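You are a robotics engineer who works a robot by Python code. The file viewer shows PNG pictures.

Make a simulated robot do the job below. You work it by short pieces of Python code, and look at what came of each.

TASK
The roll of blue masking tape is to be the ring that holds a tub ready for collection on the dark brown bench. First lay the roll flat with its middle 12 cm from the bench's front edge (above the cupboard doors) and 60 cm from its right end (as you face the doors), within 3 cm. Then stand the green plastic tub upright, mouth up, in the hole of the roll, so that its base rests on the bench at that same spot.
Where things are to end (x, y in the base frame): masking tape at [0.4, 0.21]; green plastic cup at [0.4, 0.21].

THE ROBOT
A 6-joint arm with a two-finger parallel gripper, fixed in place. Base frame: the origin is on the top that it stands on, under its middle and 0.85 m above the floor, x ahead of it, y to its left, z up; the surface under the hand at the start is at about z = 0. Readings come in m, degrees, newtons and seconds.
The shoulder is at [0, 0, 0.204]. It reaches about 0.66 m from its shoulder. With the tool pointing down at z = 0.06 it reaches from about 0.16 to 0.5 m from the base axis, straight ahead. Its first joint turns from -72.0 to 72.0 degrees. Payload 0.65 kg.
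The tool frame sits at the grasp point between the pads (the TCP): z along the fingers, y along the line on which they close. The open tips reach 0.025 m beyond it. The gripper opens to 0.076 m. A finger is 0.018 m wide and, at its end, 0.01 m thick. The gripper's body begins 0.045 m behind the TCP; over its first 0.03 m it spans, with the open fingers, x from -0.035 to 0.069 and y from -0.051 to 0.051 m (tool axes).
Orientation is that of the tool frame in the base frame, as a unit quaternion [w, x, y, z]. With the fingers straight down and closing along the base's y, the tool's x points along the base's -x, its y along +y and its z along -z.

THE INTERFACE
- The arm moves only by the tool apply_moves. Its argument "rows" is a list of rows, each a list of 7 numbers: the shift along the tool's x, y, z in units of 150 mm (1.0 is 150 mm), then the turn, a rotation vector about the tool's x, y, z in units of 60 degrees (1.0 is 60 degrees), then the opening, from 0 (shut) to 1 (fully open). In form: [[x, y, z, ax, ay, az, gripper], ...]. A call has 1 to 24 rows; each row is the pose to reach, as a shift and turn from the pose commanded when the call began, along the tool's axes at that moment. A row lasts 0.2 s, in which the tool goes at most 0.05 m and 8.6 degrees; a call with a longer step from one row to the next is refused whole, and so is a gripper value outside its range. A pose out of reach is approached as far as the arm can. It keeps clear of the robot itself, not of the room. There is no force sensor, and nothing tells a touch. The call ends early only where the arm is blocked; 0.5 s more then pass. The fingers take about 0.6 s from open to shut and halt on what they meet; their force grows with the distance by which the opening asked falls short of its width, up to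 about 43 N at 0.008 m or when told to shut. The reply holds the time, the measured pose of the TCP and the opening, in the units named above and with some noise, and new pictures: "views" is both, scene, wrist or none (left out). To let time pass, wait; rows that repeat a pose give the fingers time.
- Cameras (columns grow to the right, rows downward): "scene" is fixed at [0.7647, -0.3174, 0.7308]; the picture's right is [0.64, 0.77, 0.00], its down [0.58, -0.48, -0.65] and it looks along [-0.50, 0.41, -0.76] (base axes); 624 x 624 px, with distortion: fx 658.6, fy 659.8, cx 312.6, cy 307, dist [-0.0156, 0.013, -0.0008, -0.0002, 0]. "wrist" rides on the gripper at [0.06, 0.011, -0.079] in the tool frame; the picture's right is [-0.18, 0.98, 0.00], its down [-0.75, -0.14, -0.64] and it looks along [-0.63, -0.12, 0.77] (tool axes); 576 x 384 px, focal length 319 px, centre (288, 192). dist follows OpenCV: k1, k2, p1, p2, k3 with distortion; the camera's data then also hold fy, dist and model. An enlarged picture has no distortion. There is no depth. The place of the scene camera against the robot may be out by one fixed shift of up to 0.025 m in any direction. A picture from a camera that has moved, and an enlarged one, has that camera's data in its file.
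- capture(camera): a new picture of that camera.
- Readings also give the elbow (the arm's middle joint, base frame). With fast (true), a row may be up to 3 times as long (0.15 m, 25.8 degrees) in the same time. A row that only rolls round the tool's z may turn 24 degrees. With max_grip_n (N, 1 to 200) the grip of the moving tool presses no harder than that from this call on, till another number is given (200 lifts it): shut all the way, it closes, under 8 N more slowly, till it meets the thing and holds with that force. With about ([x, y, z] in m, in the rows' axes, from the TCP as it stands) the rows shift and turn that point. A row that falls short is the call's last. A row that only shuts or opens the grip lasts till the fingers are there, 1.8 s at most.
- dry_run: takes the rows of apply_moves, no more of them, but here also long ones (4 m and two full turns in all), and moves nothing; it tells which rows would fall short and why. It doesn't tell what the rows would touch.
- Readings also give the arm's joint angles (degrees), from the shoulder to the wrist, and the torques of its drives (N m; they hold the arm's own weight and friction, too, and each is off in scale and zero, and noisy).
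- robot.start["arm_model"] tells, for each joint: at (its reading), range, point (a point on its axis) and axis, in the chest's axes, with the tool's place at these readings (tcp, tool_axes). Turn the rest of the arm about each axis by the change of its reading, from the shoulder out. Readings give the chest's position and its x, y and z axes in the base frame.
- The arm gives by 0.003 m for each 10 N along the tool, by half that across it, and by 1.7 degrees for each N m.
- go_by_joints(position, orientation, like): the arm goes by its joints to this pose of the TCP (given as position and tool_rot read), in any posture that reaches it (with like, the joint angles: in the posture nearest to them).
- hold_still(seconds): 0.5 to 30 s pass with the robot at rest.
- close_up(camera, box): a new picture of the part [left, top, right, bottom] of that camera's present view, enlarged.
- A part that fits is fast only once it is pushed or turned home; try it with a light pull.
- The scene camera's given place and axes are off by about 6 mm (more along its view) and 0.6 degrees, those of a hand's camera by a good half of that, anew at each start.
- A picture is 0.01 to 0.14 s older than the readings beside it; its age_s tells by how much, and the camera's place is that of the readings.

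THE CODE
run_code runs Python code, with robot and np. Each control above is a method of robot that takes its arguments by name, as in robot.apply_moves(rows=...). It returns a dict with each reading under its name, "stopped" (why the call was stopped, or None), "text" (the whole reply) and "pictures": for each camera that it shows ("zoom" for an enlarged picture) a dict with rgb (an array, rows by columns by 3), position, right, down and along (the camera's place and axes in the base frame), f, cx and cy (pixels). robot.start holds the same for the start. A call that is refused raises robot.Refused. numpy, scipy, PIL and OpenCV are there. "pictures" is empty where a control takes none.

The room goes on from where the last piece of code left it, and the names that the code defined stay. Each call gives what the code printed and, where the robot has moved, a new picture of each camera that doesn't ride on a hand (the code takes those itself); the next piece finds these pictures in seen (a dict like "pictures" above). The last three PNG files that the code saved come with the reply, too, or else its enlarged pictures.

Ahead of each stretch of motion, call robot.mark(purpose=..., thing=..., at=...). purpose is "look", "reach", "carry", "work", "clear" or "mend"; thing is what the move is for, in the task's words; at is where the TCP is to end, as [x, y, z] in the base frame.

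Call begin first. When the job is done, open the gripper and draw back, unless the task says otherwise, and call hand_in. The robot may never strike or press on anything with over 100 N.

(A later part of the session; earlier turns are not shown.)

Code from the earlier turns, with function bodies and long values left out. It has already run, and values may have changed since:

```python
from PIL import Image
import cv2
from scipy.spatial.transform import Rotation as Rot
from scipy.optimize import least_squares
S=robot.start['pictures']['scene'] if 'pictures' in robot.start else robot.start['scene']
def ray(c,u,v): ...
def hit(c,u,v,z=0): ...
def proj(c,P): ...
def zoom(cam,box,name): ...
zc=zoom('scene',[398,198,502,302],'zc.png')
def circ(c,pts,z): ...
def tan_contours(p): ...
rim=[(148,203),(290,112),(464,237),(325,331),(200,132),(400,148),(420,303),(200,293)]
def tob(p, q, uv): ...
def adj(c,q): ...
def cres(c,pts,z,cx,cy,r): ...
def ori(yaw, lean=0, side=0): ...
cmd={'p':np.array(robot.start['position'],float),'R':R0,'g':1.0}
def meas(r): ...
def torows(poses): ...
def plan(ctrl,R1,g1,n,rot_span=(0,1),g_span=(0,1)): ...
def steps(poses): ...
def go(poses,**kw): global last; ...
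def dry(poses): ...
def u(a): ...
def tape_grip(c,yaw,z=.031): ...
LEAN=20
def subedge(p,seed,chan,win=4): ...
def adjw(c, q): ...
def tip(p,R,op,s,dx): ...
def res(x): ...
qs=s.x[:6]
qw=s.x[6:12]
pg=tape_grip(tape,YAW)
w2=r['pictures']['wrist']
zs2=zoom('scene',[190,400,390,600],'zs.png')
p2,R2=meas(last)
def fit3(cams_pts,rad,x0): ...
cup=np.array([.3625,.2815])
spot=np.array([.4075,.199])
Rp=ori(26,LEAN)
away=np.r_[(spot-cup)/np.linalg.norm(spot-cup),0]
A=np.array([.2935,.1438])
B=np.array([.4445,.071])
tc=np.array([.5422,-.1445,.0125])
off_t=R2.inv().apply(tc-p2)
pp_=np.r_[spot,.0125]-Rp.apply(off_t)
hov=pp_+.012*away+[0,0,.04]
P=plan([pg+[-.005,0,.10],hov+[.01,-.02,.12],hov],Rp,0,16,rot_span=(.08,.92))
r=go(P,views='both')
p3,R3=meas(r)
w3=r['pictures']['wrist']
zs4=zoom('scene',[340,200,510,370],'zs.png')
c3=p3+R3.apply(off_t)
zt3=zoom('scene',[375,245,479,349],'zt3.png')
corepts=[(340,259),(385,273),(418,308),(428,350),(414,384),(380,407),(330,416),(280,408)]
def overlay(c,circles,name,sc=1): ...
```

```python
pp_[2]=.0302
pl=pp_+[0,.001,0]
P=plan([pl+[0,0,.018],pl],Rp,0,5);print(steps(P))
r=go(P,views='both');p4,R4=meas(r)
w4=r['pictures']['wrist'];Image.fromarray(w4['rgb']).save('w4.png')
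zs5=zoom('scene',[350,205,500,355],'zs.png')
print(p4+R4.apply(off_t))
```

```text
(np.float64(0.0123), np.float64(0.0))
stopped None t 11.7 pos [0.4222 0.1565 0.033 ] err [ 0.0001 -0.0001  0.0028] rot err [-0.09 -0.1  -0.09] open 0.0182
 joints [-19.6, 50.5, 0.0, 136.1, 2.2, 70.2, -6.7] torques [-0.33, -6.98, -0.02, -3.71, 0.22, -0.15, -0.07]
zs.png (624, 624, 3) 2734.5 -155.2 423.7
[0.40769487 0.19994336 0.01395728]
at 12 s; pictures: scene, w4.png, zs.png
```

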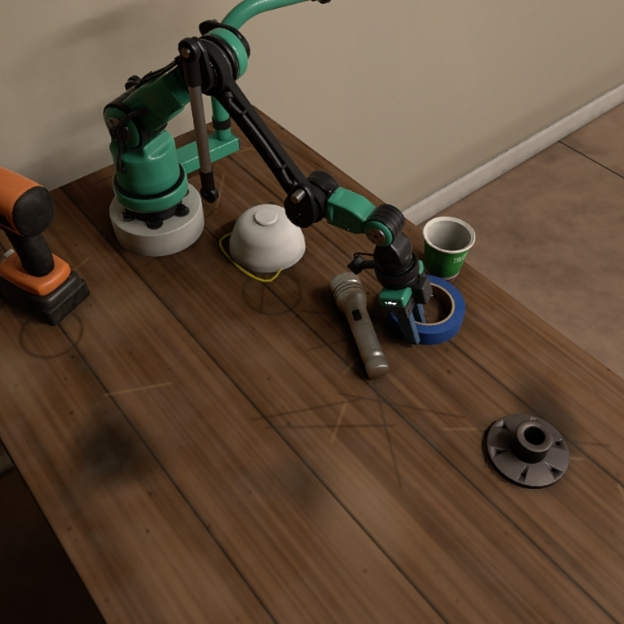

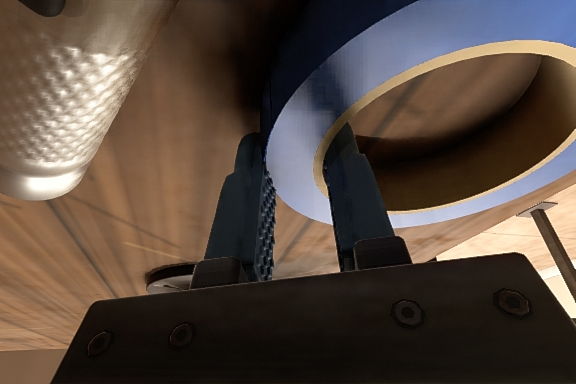

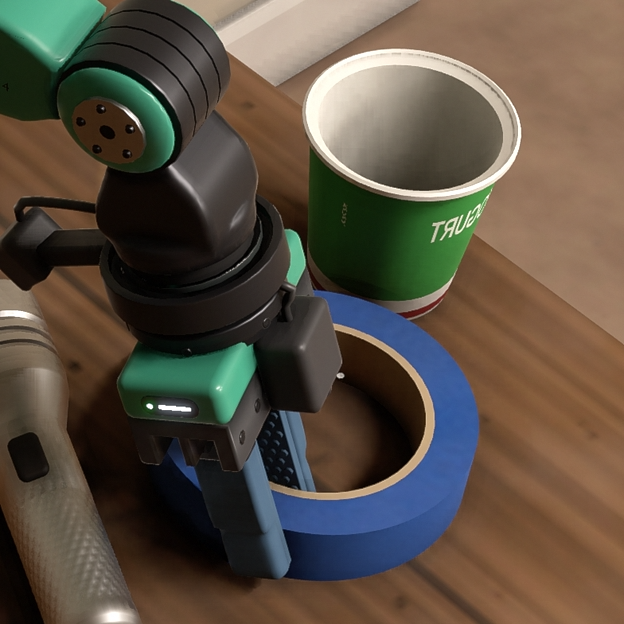

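```python
zc2=zoom('scene',[412,208,486,282],'zc2.png')
C=adj(zc,qs)
def sil(c,uv,axis):
    d=ray(c,*uv);o=np.array(c['position']);t=(axis-o[:2])@d[:2]/(d[:2]@d[:2]);q=o+t*d
    return np.linalg.norm(q[:2]-axis).round(4),q[2].round(4)
ax=np.array([.3624,.2815])
for uv in [(159,260),(158,300),(157,350),(155,400),(421,315),(406,355),(390,393),(372,435)]: print(uv,sil(C,uv,ax))
for z in (.066,.068,.07,.072,.074): print(z,circ(C,[(171,210),(205,155),(290,135),(380,163),(436,240),(420,282)],z))
for z in (.073,.074,.075,.076):print(z,circ(C,rim,z))
```

```text
zc2.png (624, 624, 3) 5541.7 -836.9 832.9
(159, 260) (np.float64(0.0328), np.float64(0.0537))
(158, 300) (np.float64(0.0313), np.float64(0.0402))
(157, 350) (np.float64(0.0292), np.float64(0.023))
(155, 400) (np.float64(0.0274), np.float64(0.0052))
(421, 315) (np.float64(0.0321), np.float64(0.0525))
(406, 355) (np.float64(0.031), np.float64(0.0382))
(390, 393) (np.float64(0.0295), np.float64(0.0242))
(372, 435) (np.float64(0.0277), np.float64(0.0084))
0.066 (array([0.3578, 0.2872, 0.0324]), np.float64(0.0006))
0.068 (array([0.359 , 0.2854, 0.0323]), np.float64(0.0006))
0.07 (array([0.3603, 0.2836, 0.0322]), np.float64(0.0006))
0.072 (array([0.3615, 0.2818, 0.0321]), np.float64(0.0006))
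0.074 (array([0.3628, 0.28  , 0.032 ]), np.float64(0.0006))
0.073 (array([0.3609, 0.2828, 0.038 ]), np.float64(0.0007))
0.074 (array([0.3615, 0.2818, 0.038 ]), np.float64(0.0007))
0.075 (array([0.3622, 0.2809, 0.0379]), np.float64(0.0007))
0.076 (array([0.3628, 0.28  , 0.0379]), np.float64(0.0007))
at 12 s; pictures: zc2.png
```

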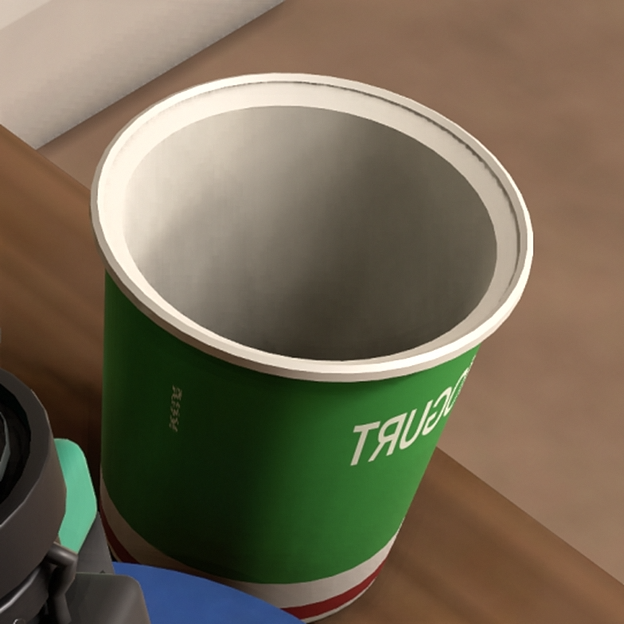

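```python
cup=np.array([.3622,.2815]);CY=32
Rc=ori(CY,0,-9);print(Rc.apply([0,0,1]))
def cup_grip(c,z=.072): return np.array([c[0],c[1],z])+.0343*u(CY+90)
pc=cup_grip(cup);prec=pc-.055*Rc.apply([0,0,1]);print(pc,prec)
G=.47
save=dict(cmd);cmd['g']=G
p_=cmd['p']
P=plan([p_+[-.012,-.006,.12],p_+[-.03,.02,.15],prec+[0,0,.06],prec],Rc,G,12,rot_span=(.2,.95));print(steps(P))
cmd.update(save)
for p,R,g in P:
    t=tip(p,R,.06,1,0);print(p.round(3),'tip',t.round(3),'to cup',(np.linalg.norm(t[:2]-cup)-.038).round(3))
dry([(cmd['p'],cmd['R'],G)]+P+[(pc,Rc,G),(pc+[0,0,.06],Rc,G),(cup_grip(spot,.13),Rc,G),(cup_grip(spot),Rc,G)])
```

```text
[ 0.08289764 -0.13266395 -0.98768834]
[0.34402377 0.31058805 0.072     ] [0.3394644  0.31788457 0.12632286]
(np.float64(0.035), np.float64(3.1))
[0.422 0.156 0.035] tip [0.416 0.187 0.012] to cup 0.071
[0.42  0.156 0.05 ] tip [0.415 0.187 0.026] to cup 0.07
[0.417 0.156 0.074] tip [0.411 0.187 0.05 ] to cup 0.068
[0.41  0.161 0.106] tip [0.404 0.191 0.082] to cup 0.061
[0.401 0.176 0.136] tip [0.393 0.205 0.111] to cup 0.045
[0.388 0.201 0.156] tip [0.379 0.229 0.13 ] to cup 0.018
[0.374 0.232 0.166] tip [0.364 0.258 0.139] to cup -0.014
[0.36  0.264 0.167] tip [0.35  0.289 0.139] to cup -0.023
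[0.349 0.294 0.159] tip [0.337 0.318 0.13 ] to cup 0.006
[0.342 0.312 0.144] tip [0.329 0.335 0.115] to cup 0.025
[0.34  0.318 0.131] tip [0.326 0.339 0.102] to cup 0.03
[0.339 0.318 0.126] tip [0.326 0.34  0.097] to cup 0.031
every row is in reach
at 12 s; pictures: scene
```

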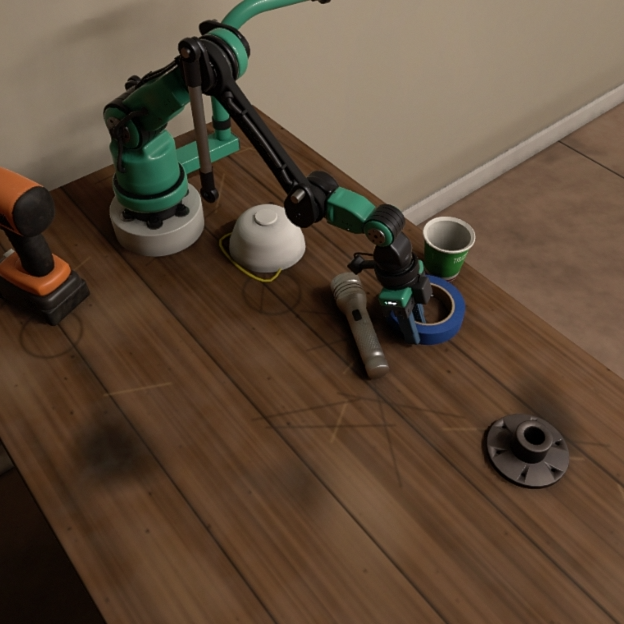

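```python
robot.mark(purpose='clear',thing='roll of blue masking tape',at=[float(v) for v in cmd['p']])
r=go([(cmd['p'],cmd['R'],G)])
assert r['opening']>.03
p_=cmd['p']
P=plan([p_+[-.012,-.006,.11],p_+[-.03,.02,.13],prec+[0,0,.05],prec],Rc,G,11,rot_span=(.2,.95));print(steps(P))
robot.mark(purpose='reach',thing='green plastic tub',at=[float(v) for v in pc])
r=go(P,views='both');p5,R5=meas(r)
w5=r['pictures']['wrist'];Image.fromarray(w5['rgb']).save('w5.png')
zs6=zoom('scene',[360,180,530,350],'zs.png')
overlay(adjw(w5,qw),[([*cup,.0745],.038),([*cup,.072],.032),([*spot,.0255],.0412)],'ov2.png')
```

```text
stopped None t 12.5 pos [0.4223 0.1565 0.0307] err [ 0.0002 -0.0001  0.0005] rot err [-0.14  0.12 -0.08] open 0.036
 joints [-19.6, 50.7, 0.0, 136.3, 2.2, 70.2, -6.7] torques [-0.25, -7.24, -0.14, -4.11, 0.14, -0.28, -0.01]
(np.float64(0.036), np.float64(3.38))
stopped None t 15.1 pos [0.3381 0.3177 0.1264] err [-0.0014 -0.0002  0.0001] rot err [-0.12  0.15 -0.09] open 0.036
 joints [-46.4, 58.8, 0.0, 95.0, -8.8, 92.5, 14.3] torques [-0.37, -8.29, -0.09, -5.1, 0.0, 0.03, 0.02]
zs.png (624, 624, 3) 2411.6 -173.6 465.4
at 15 s; pictures: scene, w5.png, zs.png, ov2.png
```

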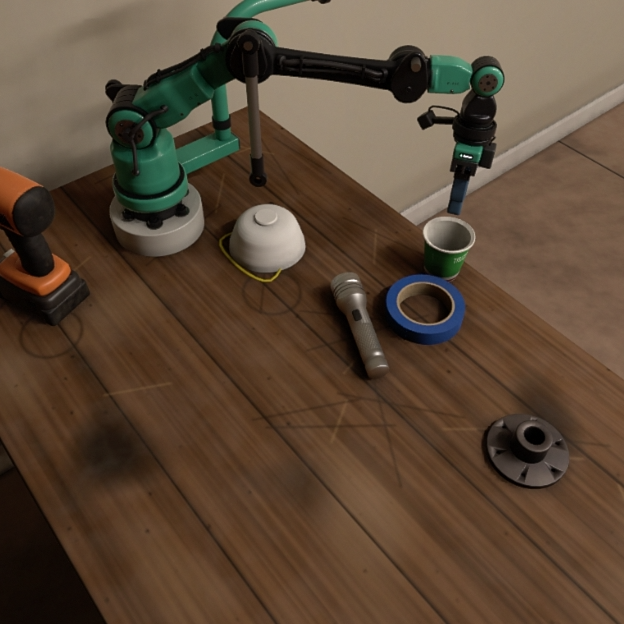

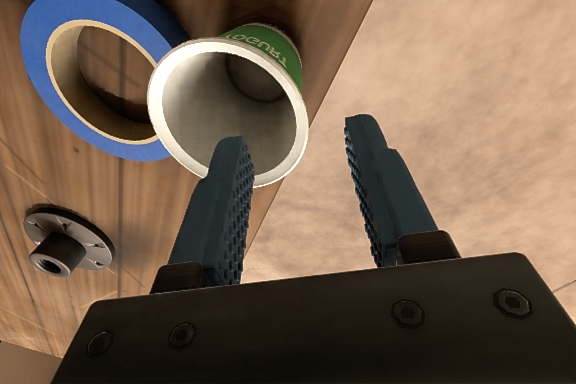

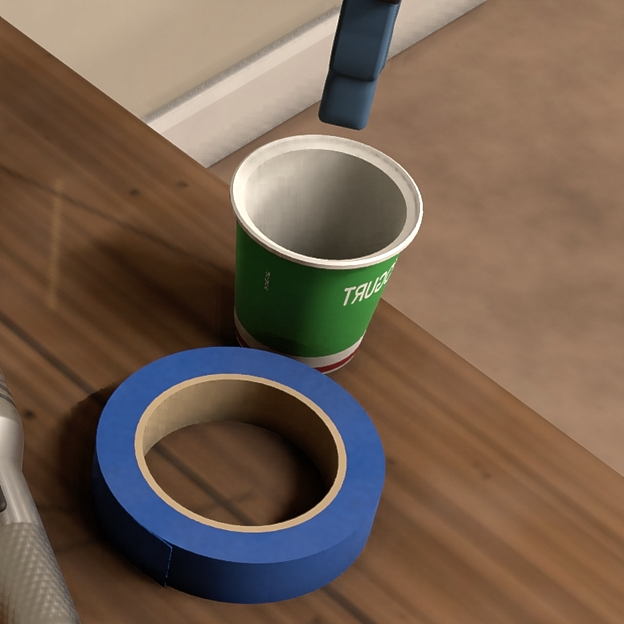

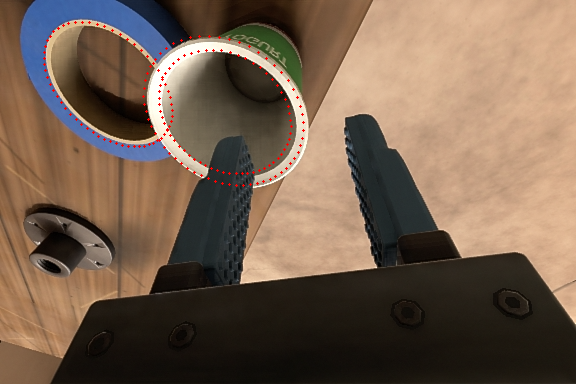

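```python
zt4=zoom('scene',[378,262,474,358],'zt4.png')
o,i=tan_contours(zt4);print('tape scene',circ(adj(zt4,qs),i[::5],.0255))
W5=adjw(w5,qw)
rimw=[(148,97),(160,60),(205,39),(255,51),(295,88),(309,132),(298,165),(262,187),(175,157)]
print('cup wrist',circ(W5,rimw,.0745),'raw',circ(w5,rimw,.0745))
tw=[(46,48),(53,27),(80,19),(115,29),(148,54),(130,145),(85,121),(55,85)]
print('tape wrist',circ(W5,tw,.0255),'raw',circ(w5,tw,.0255))
for uv in [(372,0),(340,65),(318,110),(270,205),(250,245)]: print(hit(W5,*uv).round(4))
print(proj(adj(zs6,qs),[tip(p5,R5,.036+.02,-1,d) for d in(-.009,.009)]))
print(proj(W5,[tip(p5,R5,.036,s_,.0075) for s_ in(-1,1)]))
```

```text
zt4.png (624, 624, 3) 4269.7 -423.9 292.2
tape scene (array([0.4068, 0.1964, 0.0409]), np.float64(0.0002))
cup wrist (array([0.3631, 0.2842, 0.0385]), np.float64(0.0005)) raw (array([0.3655, 0.288 , 0.039 ]), np.float64(0.0005))
tape wrist (array([0.4051, 0.2003, 0.0406]), np.float64(0.0016)) raw (array([0.4082, 0.2037, 0.041 ]), np.float64(0.0016))
[0.3028 0.3287 0.    ]
[0.3406 0.3288 0.    ]
[0.3738 0.329  0.    ]
[ 0.4763  0.3283 -0.    ]
[0.5411 0.3281 0.    ]
[[364.39692041 125.14892578]
 [318.5394475  115.05709503]]
[[244.42637341 135.34737058]
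 [342.85027443 118.36937842]]
at 15 s; pictures: zt4.png
```

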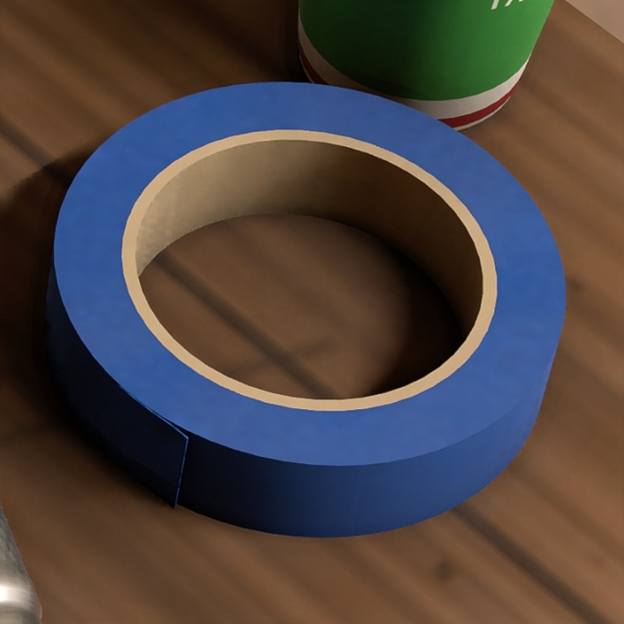

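```python
cup=np.array([.3630,.2835]);pc=cup_grip(cup)+[.0006,0,0]
robot.mark(purpose='reach',thing='green plastic tub',at=[float(v) for v in pc])
P=plan([pc],Rc,G,5);print(steps(P))
r=go(P+[(pc,Rc,0.)],max_grip_n=14,views='both');p6,R6=meas(r)
w6=r['pictures']['wrist'];Image.fromarray(w6['rgb']).save('w6.png')
zs7=zoom('scene',[398,198,502,302],'zs.png')
```

```text
(np.float64(0.0157), np.float64(0.0))
stopped None t 18.7 pos [0.3442 0.3103 0.0708] err [-0.0012 -0.0023 -0.0012] rot err [-0.19  0.01 -0.09] open 0.0059
 joints [-45.3, 63.4, 0.0, 107.2, -8.9, 92.3, 13.2] torques [-0.95, -7.9, -0.05, -4.53, 0.15, -0.06, 0.01]
zs.png (624, 624, 3) 3940.2 -511.1 652.4
at 19 s; pictures: scene, w6.png, zs.png
```

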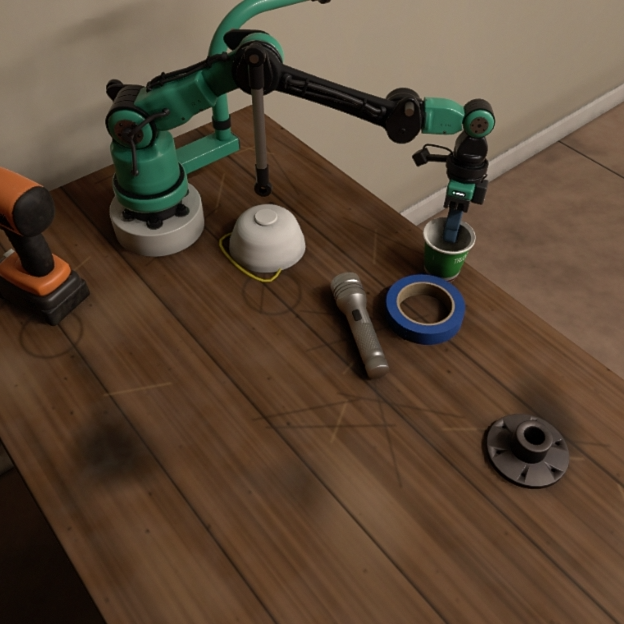

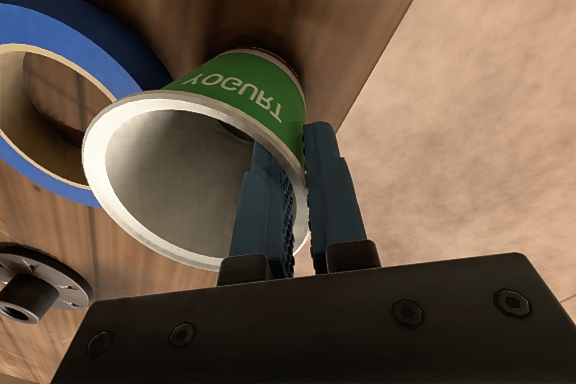

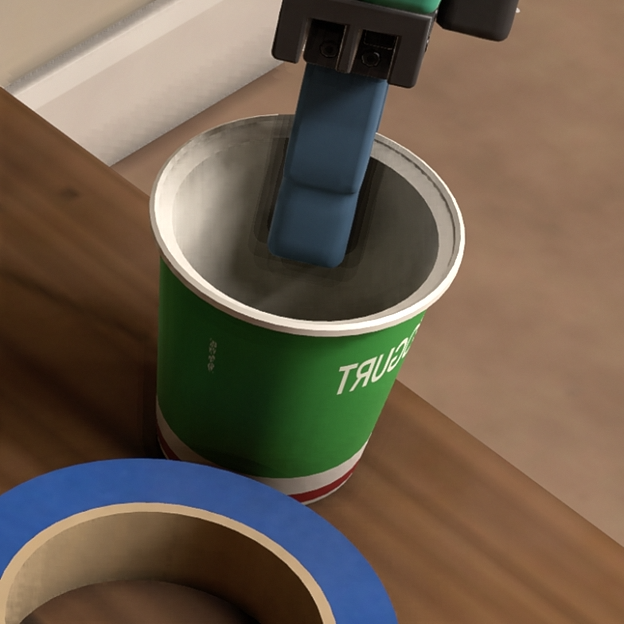

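```python
ring=np.array([.4062,.1990])
cb=np.array([.3625,.2825,0]);off_c=cb-p6
pd=np.r_[ring,0]-off_c;print(pd)
hovc=pd+[0,0,.04]
P=plan([pc+[0,0,.085],hovc+[0,0,.05],hovc],Rc,0,10);print(steps(P))
for p,R,g in P:
    b=p+off_c;print(b.round(3),(np.linalg.norm(b[:2]-ring)-.056-.027).round(3))
robot.mark(purpose='carry',thing='green plastic tub',at=[float(v) for v in pd])
r=go(P,views='both');p7,R7=meas(r)
w7=r['pictures']['wrist'];Image.fromarray(w7['rgb']).save('w7.png')
zs8=zoom('scene',[370,215,505,350],'zs.png')
```

```text
[0.3879 0.2268 0.0708]
(np.float64(0.0225), np.float64(0.0))
[0.364 0.285 0.005] 0.013
[0.364 0.284 0.016] 0.012
[0.366 0.279 0.034] 0.007
[0.372 0.269 0.054] -0.005
[0.38  0.253 0.067] -0.023
[0.389 0.233 0.072] -0.045
[0.399 0.214 0.068] -0.067
[0.405 0.202 0.055] -0.08
[0.406 0.199 0.044] -0.083
[0.406 0.199 0.04 ] -0.083
stopped None t 21.1 pos [0.388  0.2272 0.1109] err [0.0001 0.0004 0.0001] rot err [-0.19  0.01 -0.09] open 0.0063
 joints [-33.7, 51.8, 0.0, 105.6, -9.2, 90.4, 1.8] torques [-0.73, -7.58, -0.06, -5.16, 0.0, 0.03, 0.04]
zs.png (624, 624, 3) 3038.3 -264.9 424.6
at 21 s; pictures: scene, w7.png, zs.png
```

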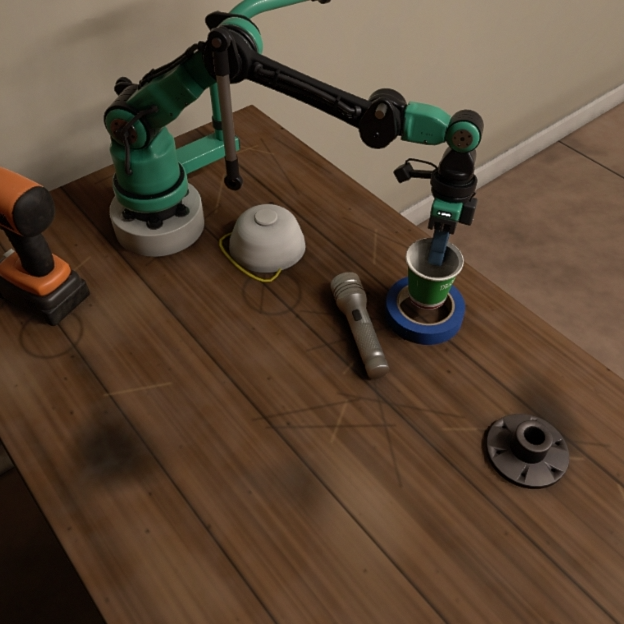

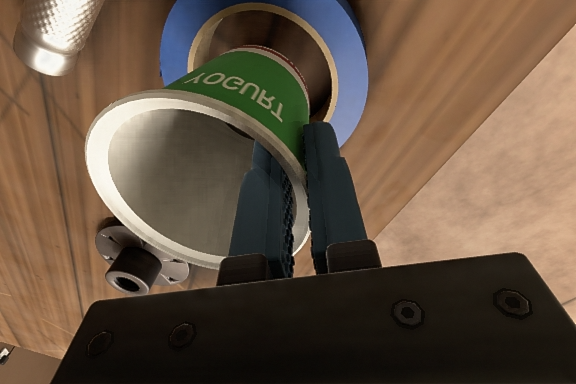

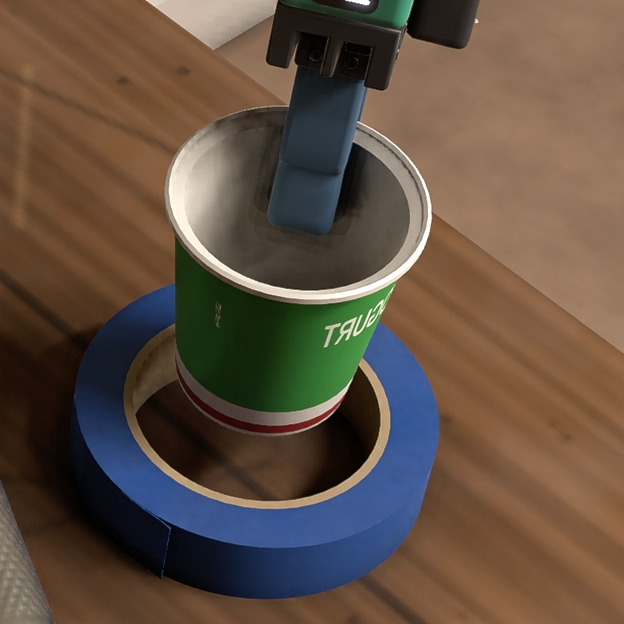

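```python
Z=adj(zs8,qs);W7=adjw(w7,qw)
rim_s=[(165,195),(185,140),(230,112),(280,105),(385,137),(420,175),(432,215),(410,270),(360,297),(305,304),(240,291),(190,255)]
rim_w=[(85,150),(95,119),(125,98),(165,90),(215,100),(260,125),(110,210),(160,251),(215,269)]
print('rim',fit3([(Z,rim_s),(W7,rim_w)],.038,[.406,.199,.114]))
print('rim scene only',circ(Z,rim_s,.114))
print('base',circ(Z,[(180,385),(200,412),(235,431),(270,436),(305,430),(332,413)],.04))
print('ring',circ(Z,[(123,400),(135,358),(150,458),(200,495),(260,508),(330,493),(375,458),(389,420),(378,377)],.0255))
print('ring w',circ(W7,[(188,60),(200,28),(225,9),(255,3),(295,15),(325,45),(338,85),(332,115)],.0255))
print('base w',circ(W7,[(228,51),(250,45),(275,51),(295,66),(307,88)],.04))
```

```text
rim (array([ 0.4061,  0.1977,  0.113 ,  0.009 , -0.0569]), np.float64(0.0017))
rim scene only (array([0.4063, 0.1964, 0.0391]), np.float64(0.0016))
base (array([0.4057, 0.1966, 0.0255]), np.float64(0.0001))
ring (array([0.4063, 0.1964, 0.0405]), np.float64(0.0009))
ring w (array([0.4047, 0.2008, 0.0405]), np.float64(0.0002))
base w (array([0.4032, 0.2017, 0.0258]), np.float64(0.0001))
at 21 s; pictures: none, as the robot has not moved
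```

```python
pd2=np.array([pd[0]+.0005,pd[1],.0713])
robot.mark(purpose='carry',thing='green plastic tub',at=[float(v) for v in pd2])
P=plan([pd2],Rc,0,5)
r=go(P,views='both');p8,R8=meas(r)
w8=r['pictures']['wrist'];Image.fromarray(w8['rgb']).save('w8.png')
zs9=zoom('scene',[370,225,495,350],'zs.png')
```

```text
stopped None t 22.5 pos [0.3889 0.2254 0.072 ] err [ 0.0005 -0.0014  0.0007] rot err [-0.52 -0.08 -0.09] open 0.0063
 joints [-33.6, 56.2, 0.0, 113.5, -9.4, 90.4, 1.7] torques [-0.49, -7.18, -0.04, -3.84, -0.03, -0.02, 0.04]
zs.png (624, 624, 3) 3281.4 -286.2 408.7
at 23 s; pictures: scene, w8.png, zs.png
```

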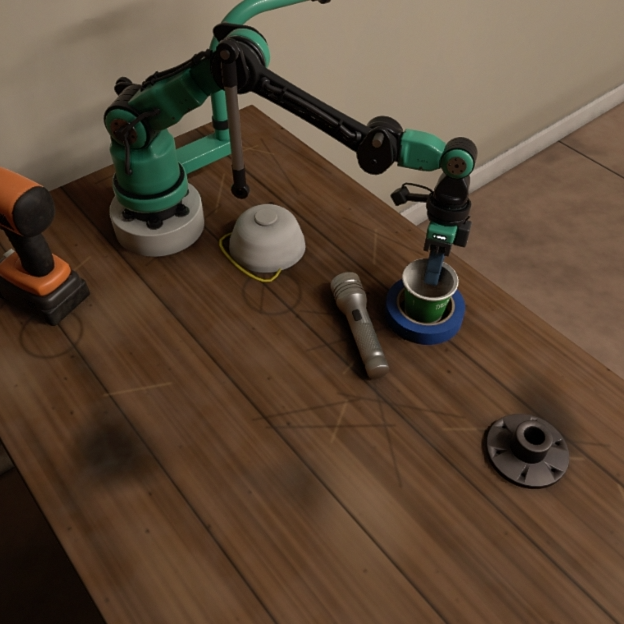

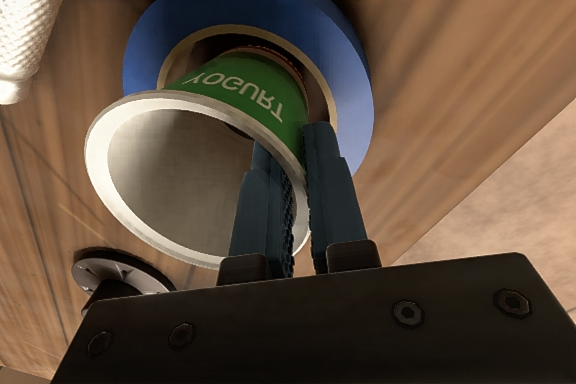

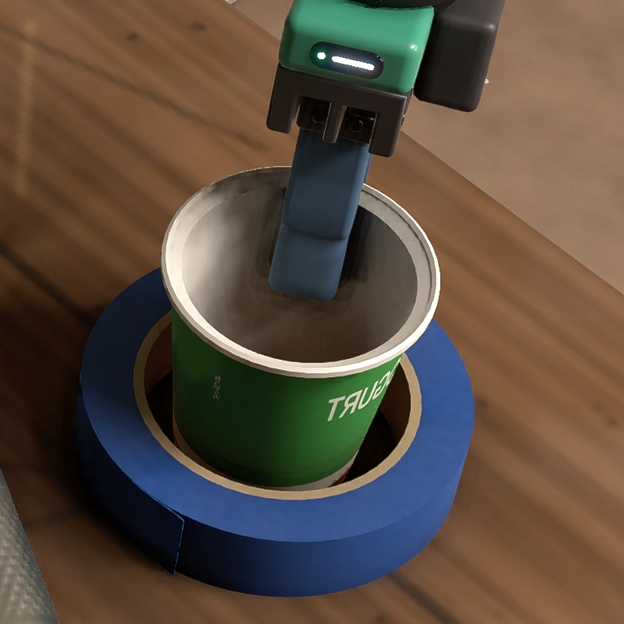

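```python
end=pd2+np.array([-.04,-.005,.135])
robot.mark(purpose='clear',thing='green plastic tub',at=[float(v) for v in end])
r=go([(cmd['p'],cmd['R'],G)])
assert r['opening']>.03
P=plan([pd2-.09*Rc.apply([0,0,1]),end],Rc,1.0,7,g_span=(.5,1));print(steps(P))
r=go(P,views='both');p9,R9=meas(r)
w9=r['pictures']['wrist'];Image.fromarray(w9['rgb']).save('w9.png')
zs10=zoom('scene',[375,245,479,349],'zs.png')
s9=r['pictures']['scene']
d=np.abs(s9['rgb'].astype(int)-S['rgb'].astype(int)).sum(2).clip(0,255).astype(np.uint8)
Image.fromarray(d).save('diff.png')
```

```text
stopped None t 23.3 pos [0.388  0.2265 0.0693] err [-0.0004 -0.0003 -0.002 ] rot err [-0.24 -0.24 -0.07] open 0.0363
 joints [-33.6, 56.2, 0.0, 113.9, -9.2, 90.2, 1.7] torques [-0.08, -8.21, -0.06, -4.85, 0.08, -0.04, -0.03]
(np.float64(0.0293), np.float64(0.0))
stopped None t 25.2 pos [0.3487 0.2216 0.2059] err [ 0.0003 -0.0002 -0.0004] rot err [-0.12 -0.21 -0.1 ] open 0.0757
 joints [-36.0, 34.6, 0.0, 89.8, -9.1, 90.6, 4.1] torques [0.03, -7.21, -0.07, -5.26, 0.01, -0.01, -0.04]
zs.png (624, 624, 3) 3943.3 -373.8 371.4
at 25 s; pictures: scene, w9.png, zs.png, diff.png
```

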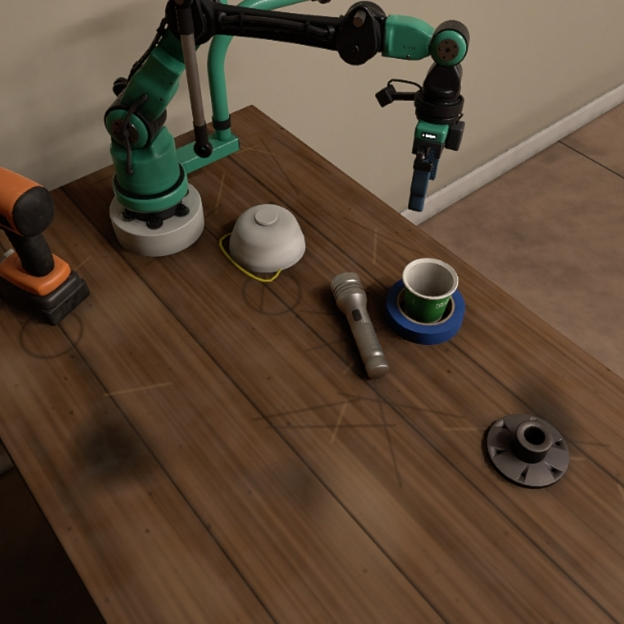

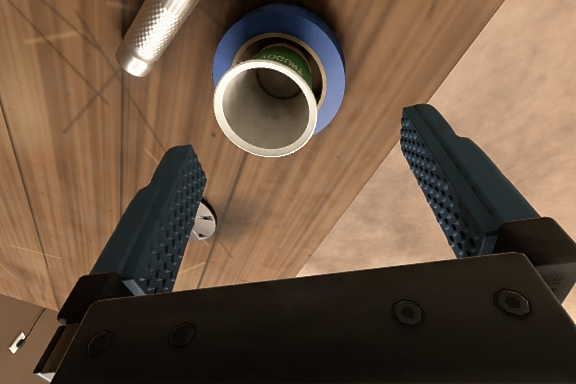

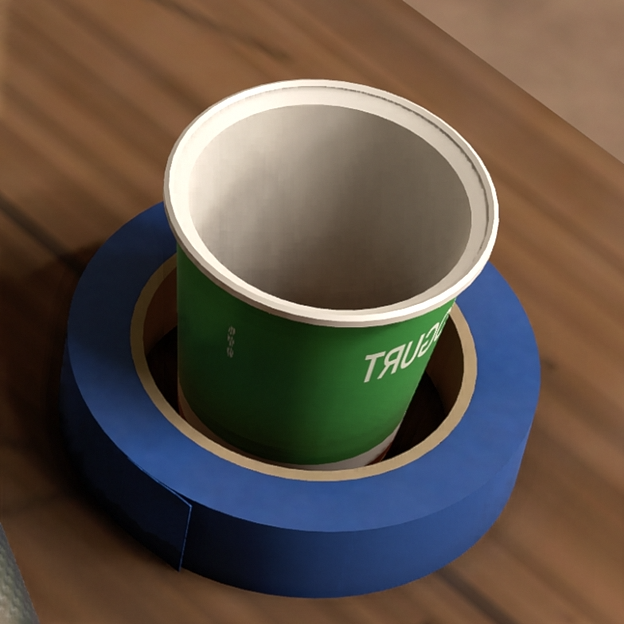

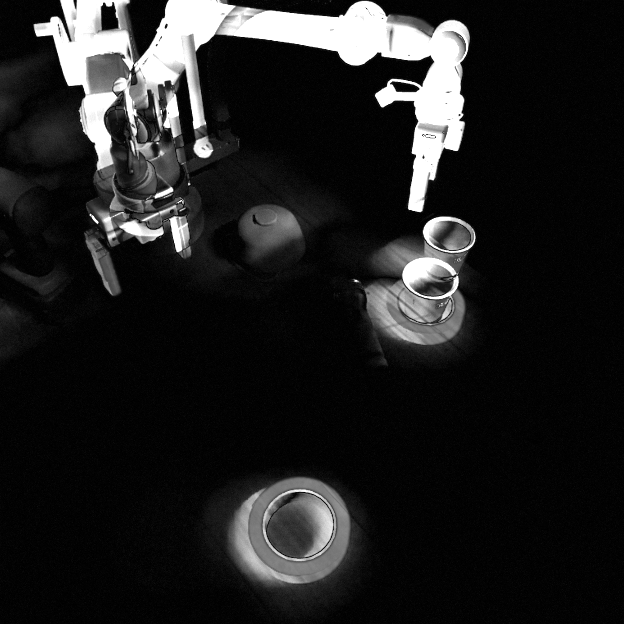

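```python
Z=adj(zs10,qs);W9=adjw(w9,qw)
rs=[(164,190),(190,124),(250,88),(315,79),(400,96),(470,145),(499,215),(470,283),(410,318),(345,327),(270,313),(200,268)]
rw=[(214,102),(225,73),(260,59),(295,70),(317,108),(305,143),(270,157),(232,141)]
print('cup',circ(Z,rs,.074),circ(W9,rw,.074),fit3([(Z,rs),(W9,rw)],.038,[.406,.199,.074]))
print('tape',circ(Z,[(131,335),(150,278),(160,415),(230,465),(320,481),(400,467),(460,418),(477,365),(460,310)],.0255),circ(W9,[(232,64),(250,40),(277,33),(308,45),(326,75),(321,106)],.0255))
print('edge',[hit(W9,*a).round(3) for a in[(503,0),(440,85),(350,205),(300,270)]])
```

```text
cup (array([0.405 , 0.1982, 0.0383]), np.float64(0.0005)) (array([0.4054, 0.2001, 0.0385]), np.float64(0.0007)) (array([ 0.4048,  0.1991,  0.0733, -0.0022, -0.0231]), np.float64(0.002))
tape (array([0.407 , 0.1961, 0.0408]), np.float64(0.0005)) (array([0.4045, 0.2007, 0.0409]), np.float64(0.0002))
edge [array([0.289, 0.328, 0.   ]), array([0.358, 0.328, 0.   ]), array([0.519, 0.329, 0.   ]), array([0.673, 0.327, 0.   ])]
at 25 s; pictures: none, as the robot has not moved
```

Request:
hand_in()

```text
Handed in.
```

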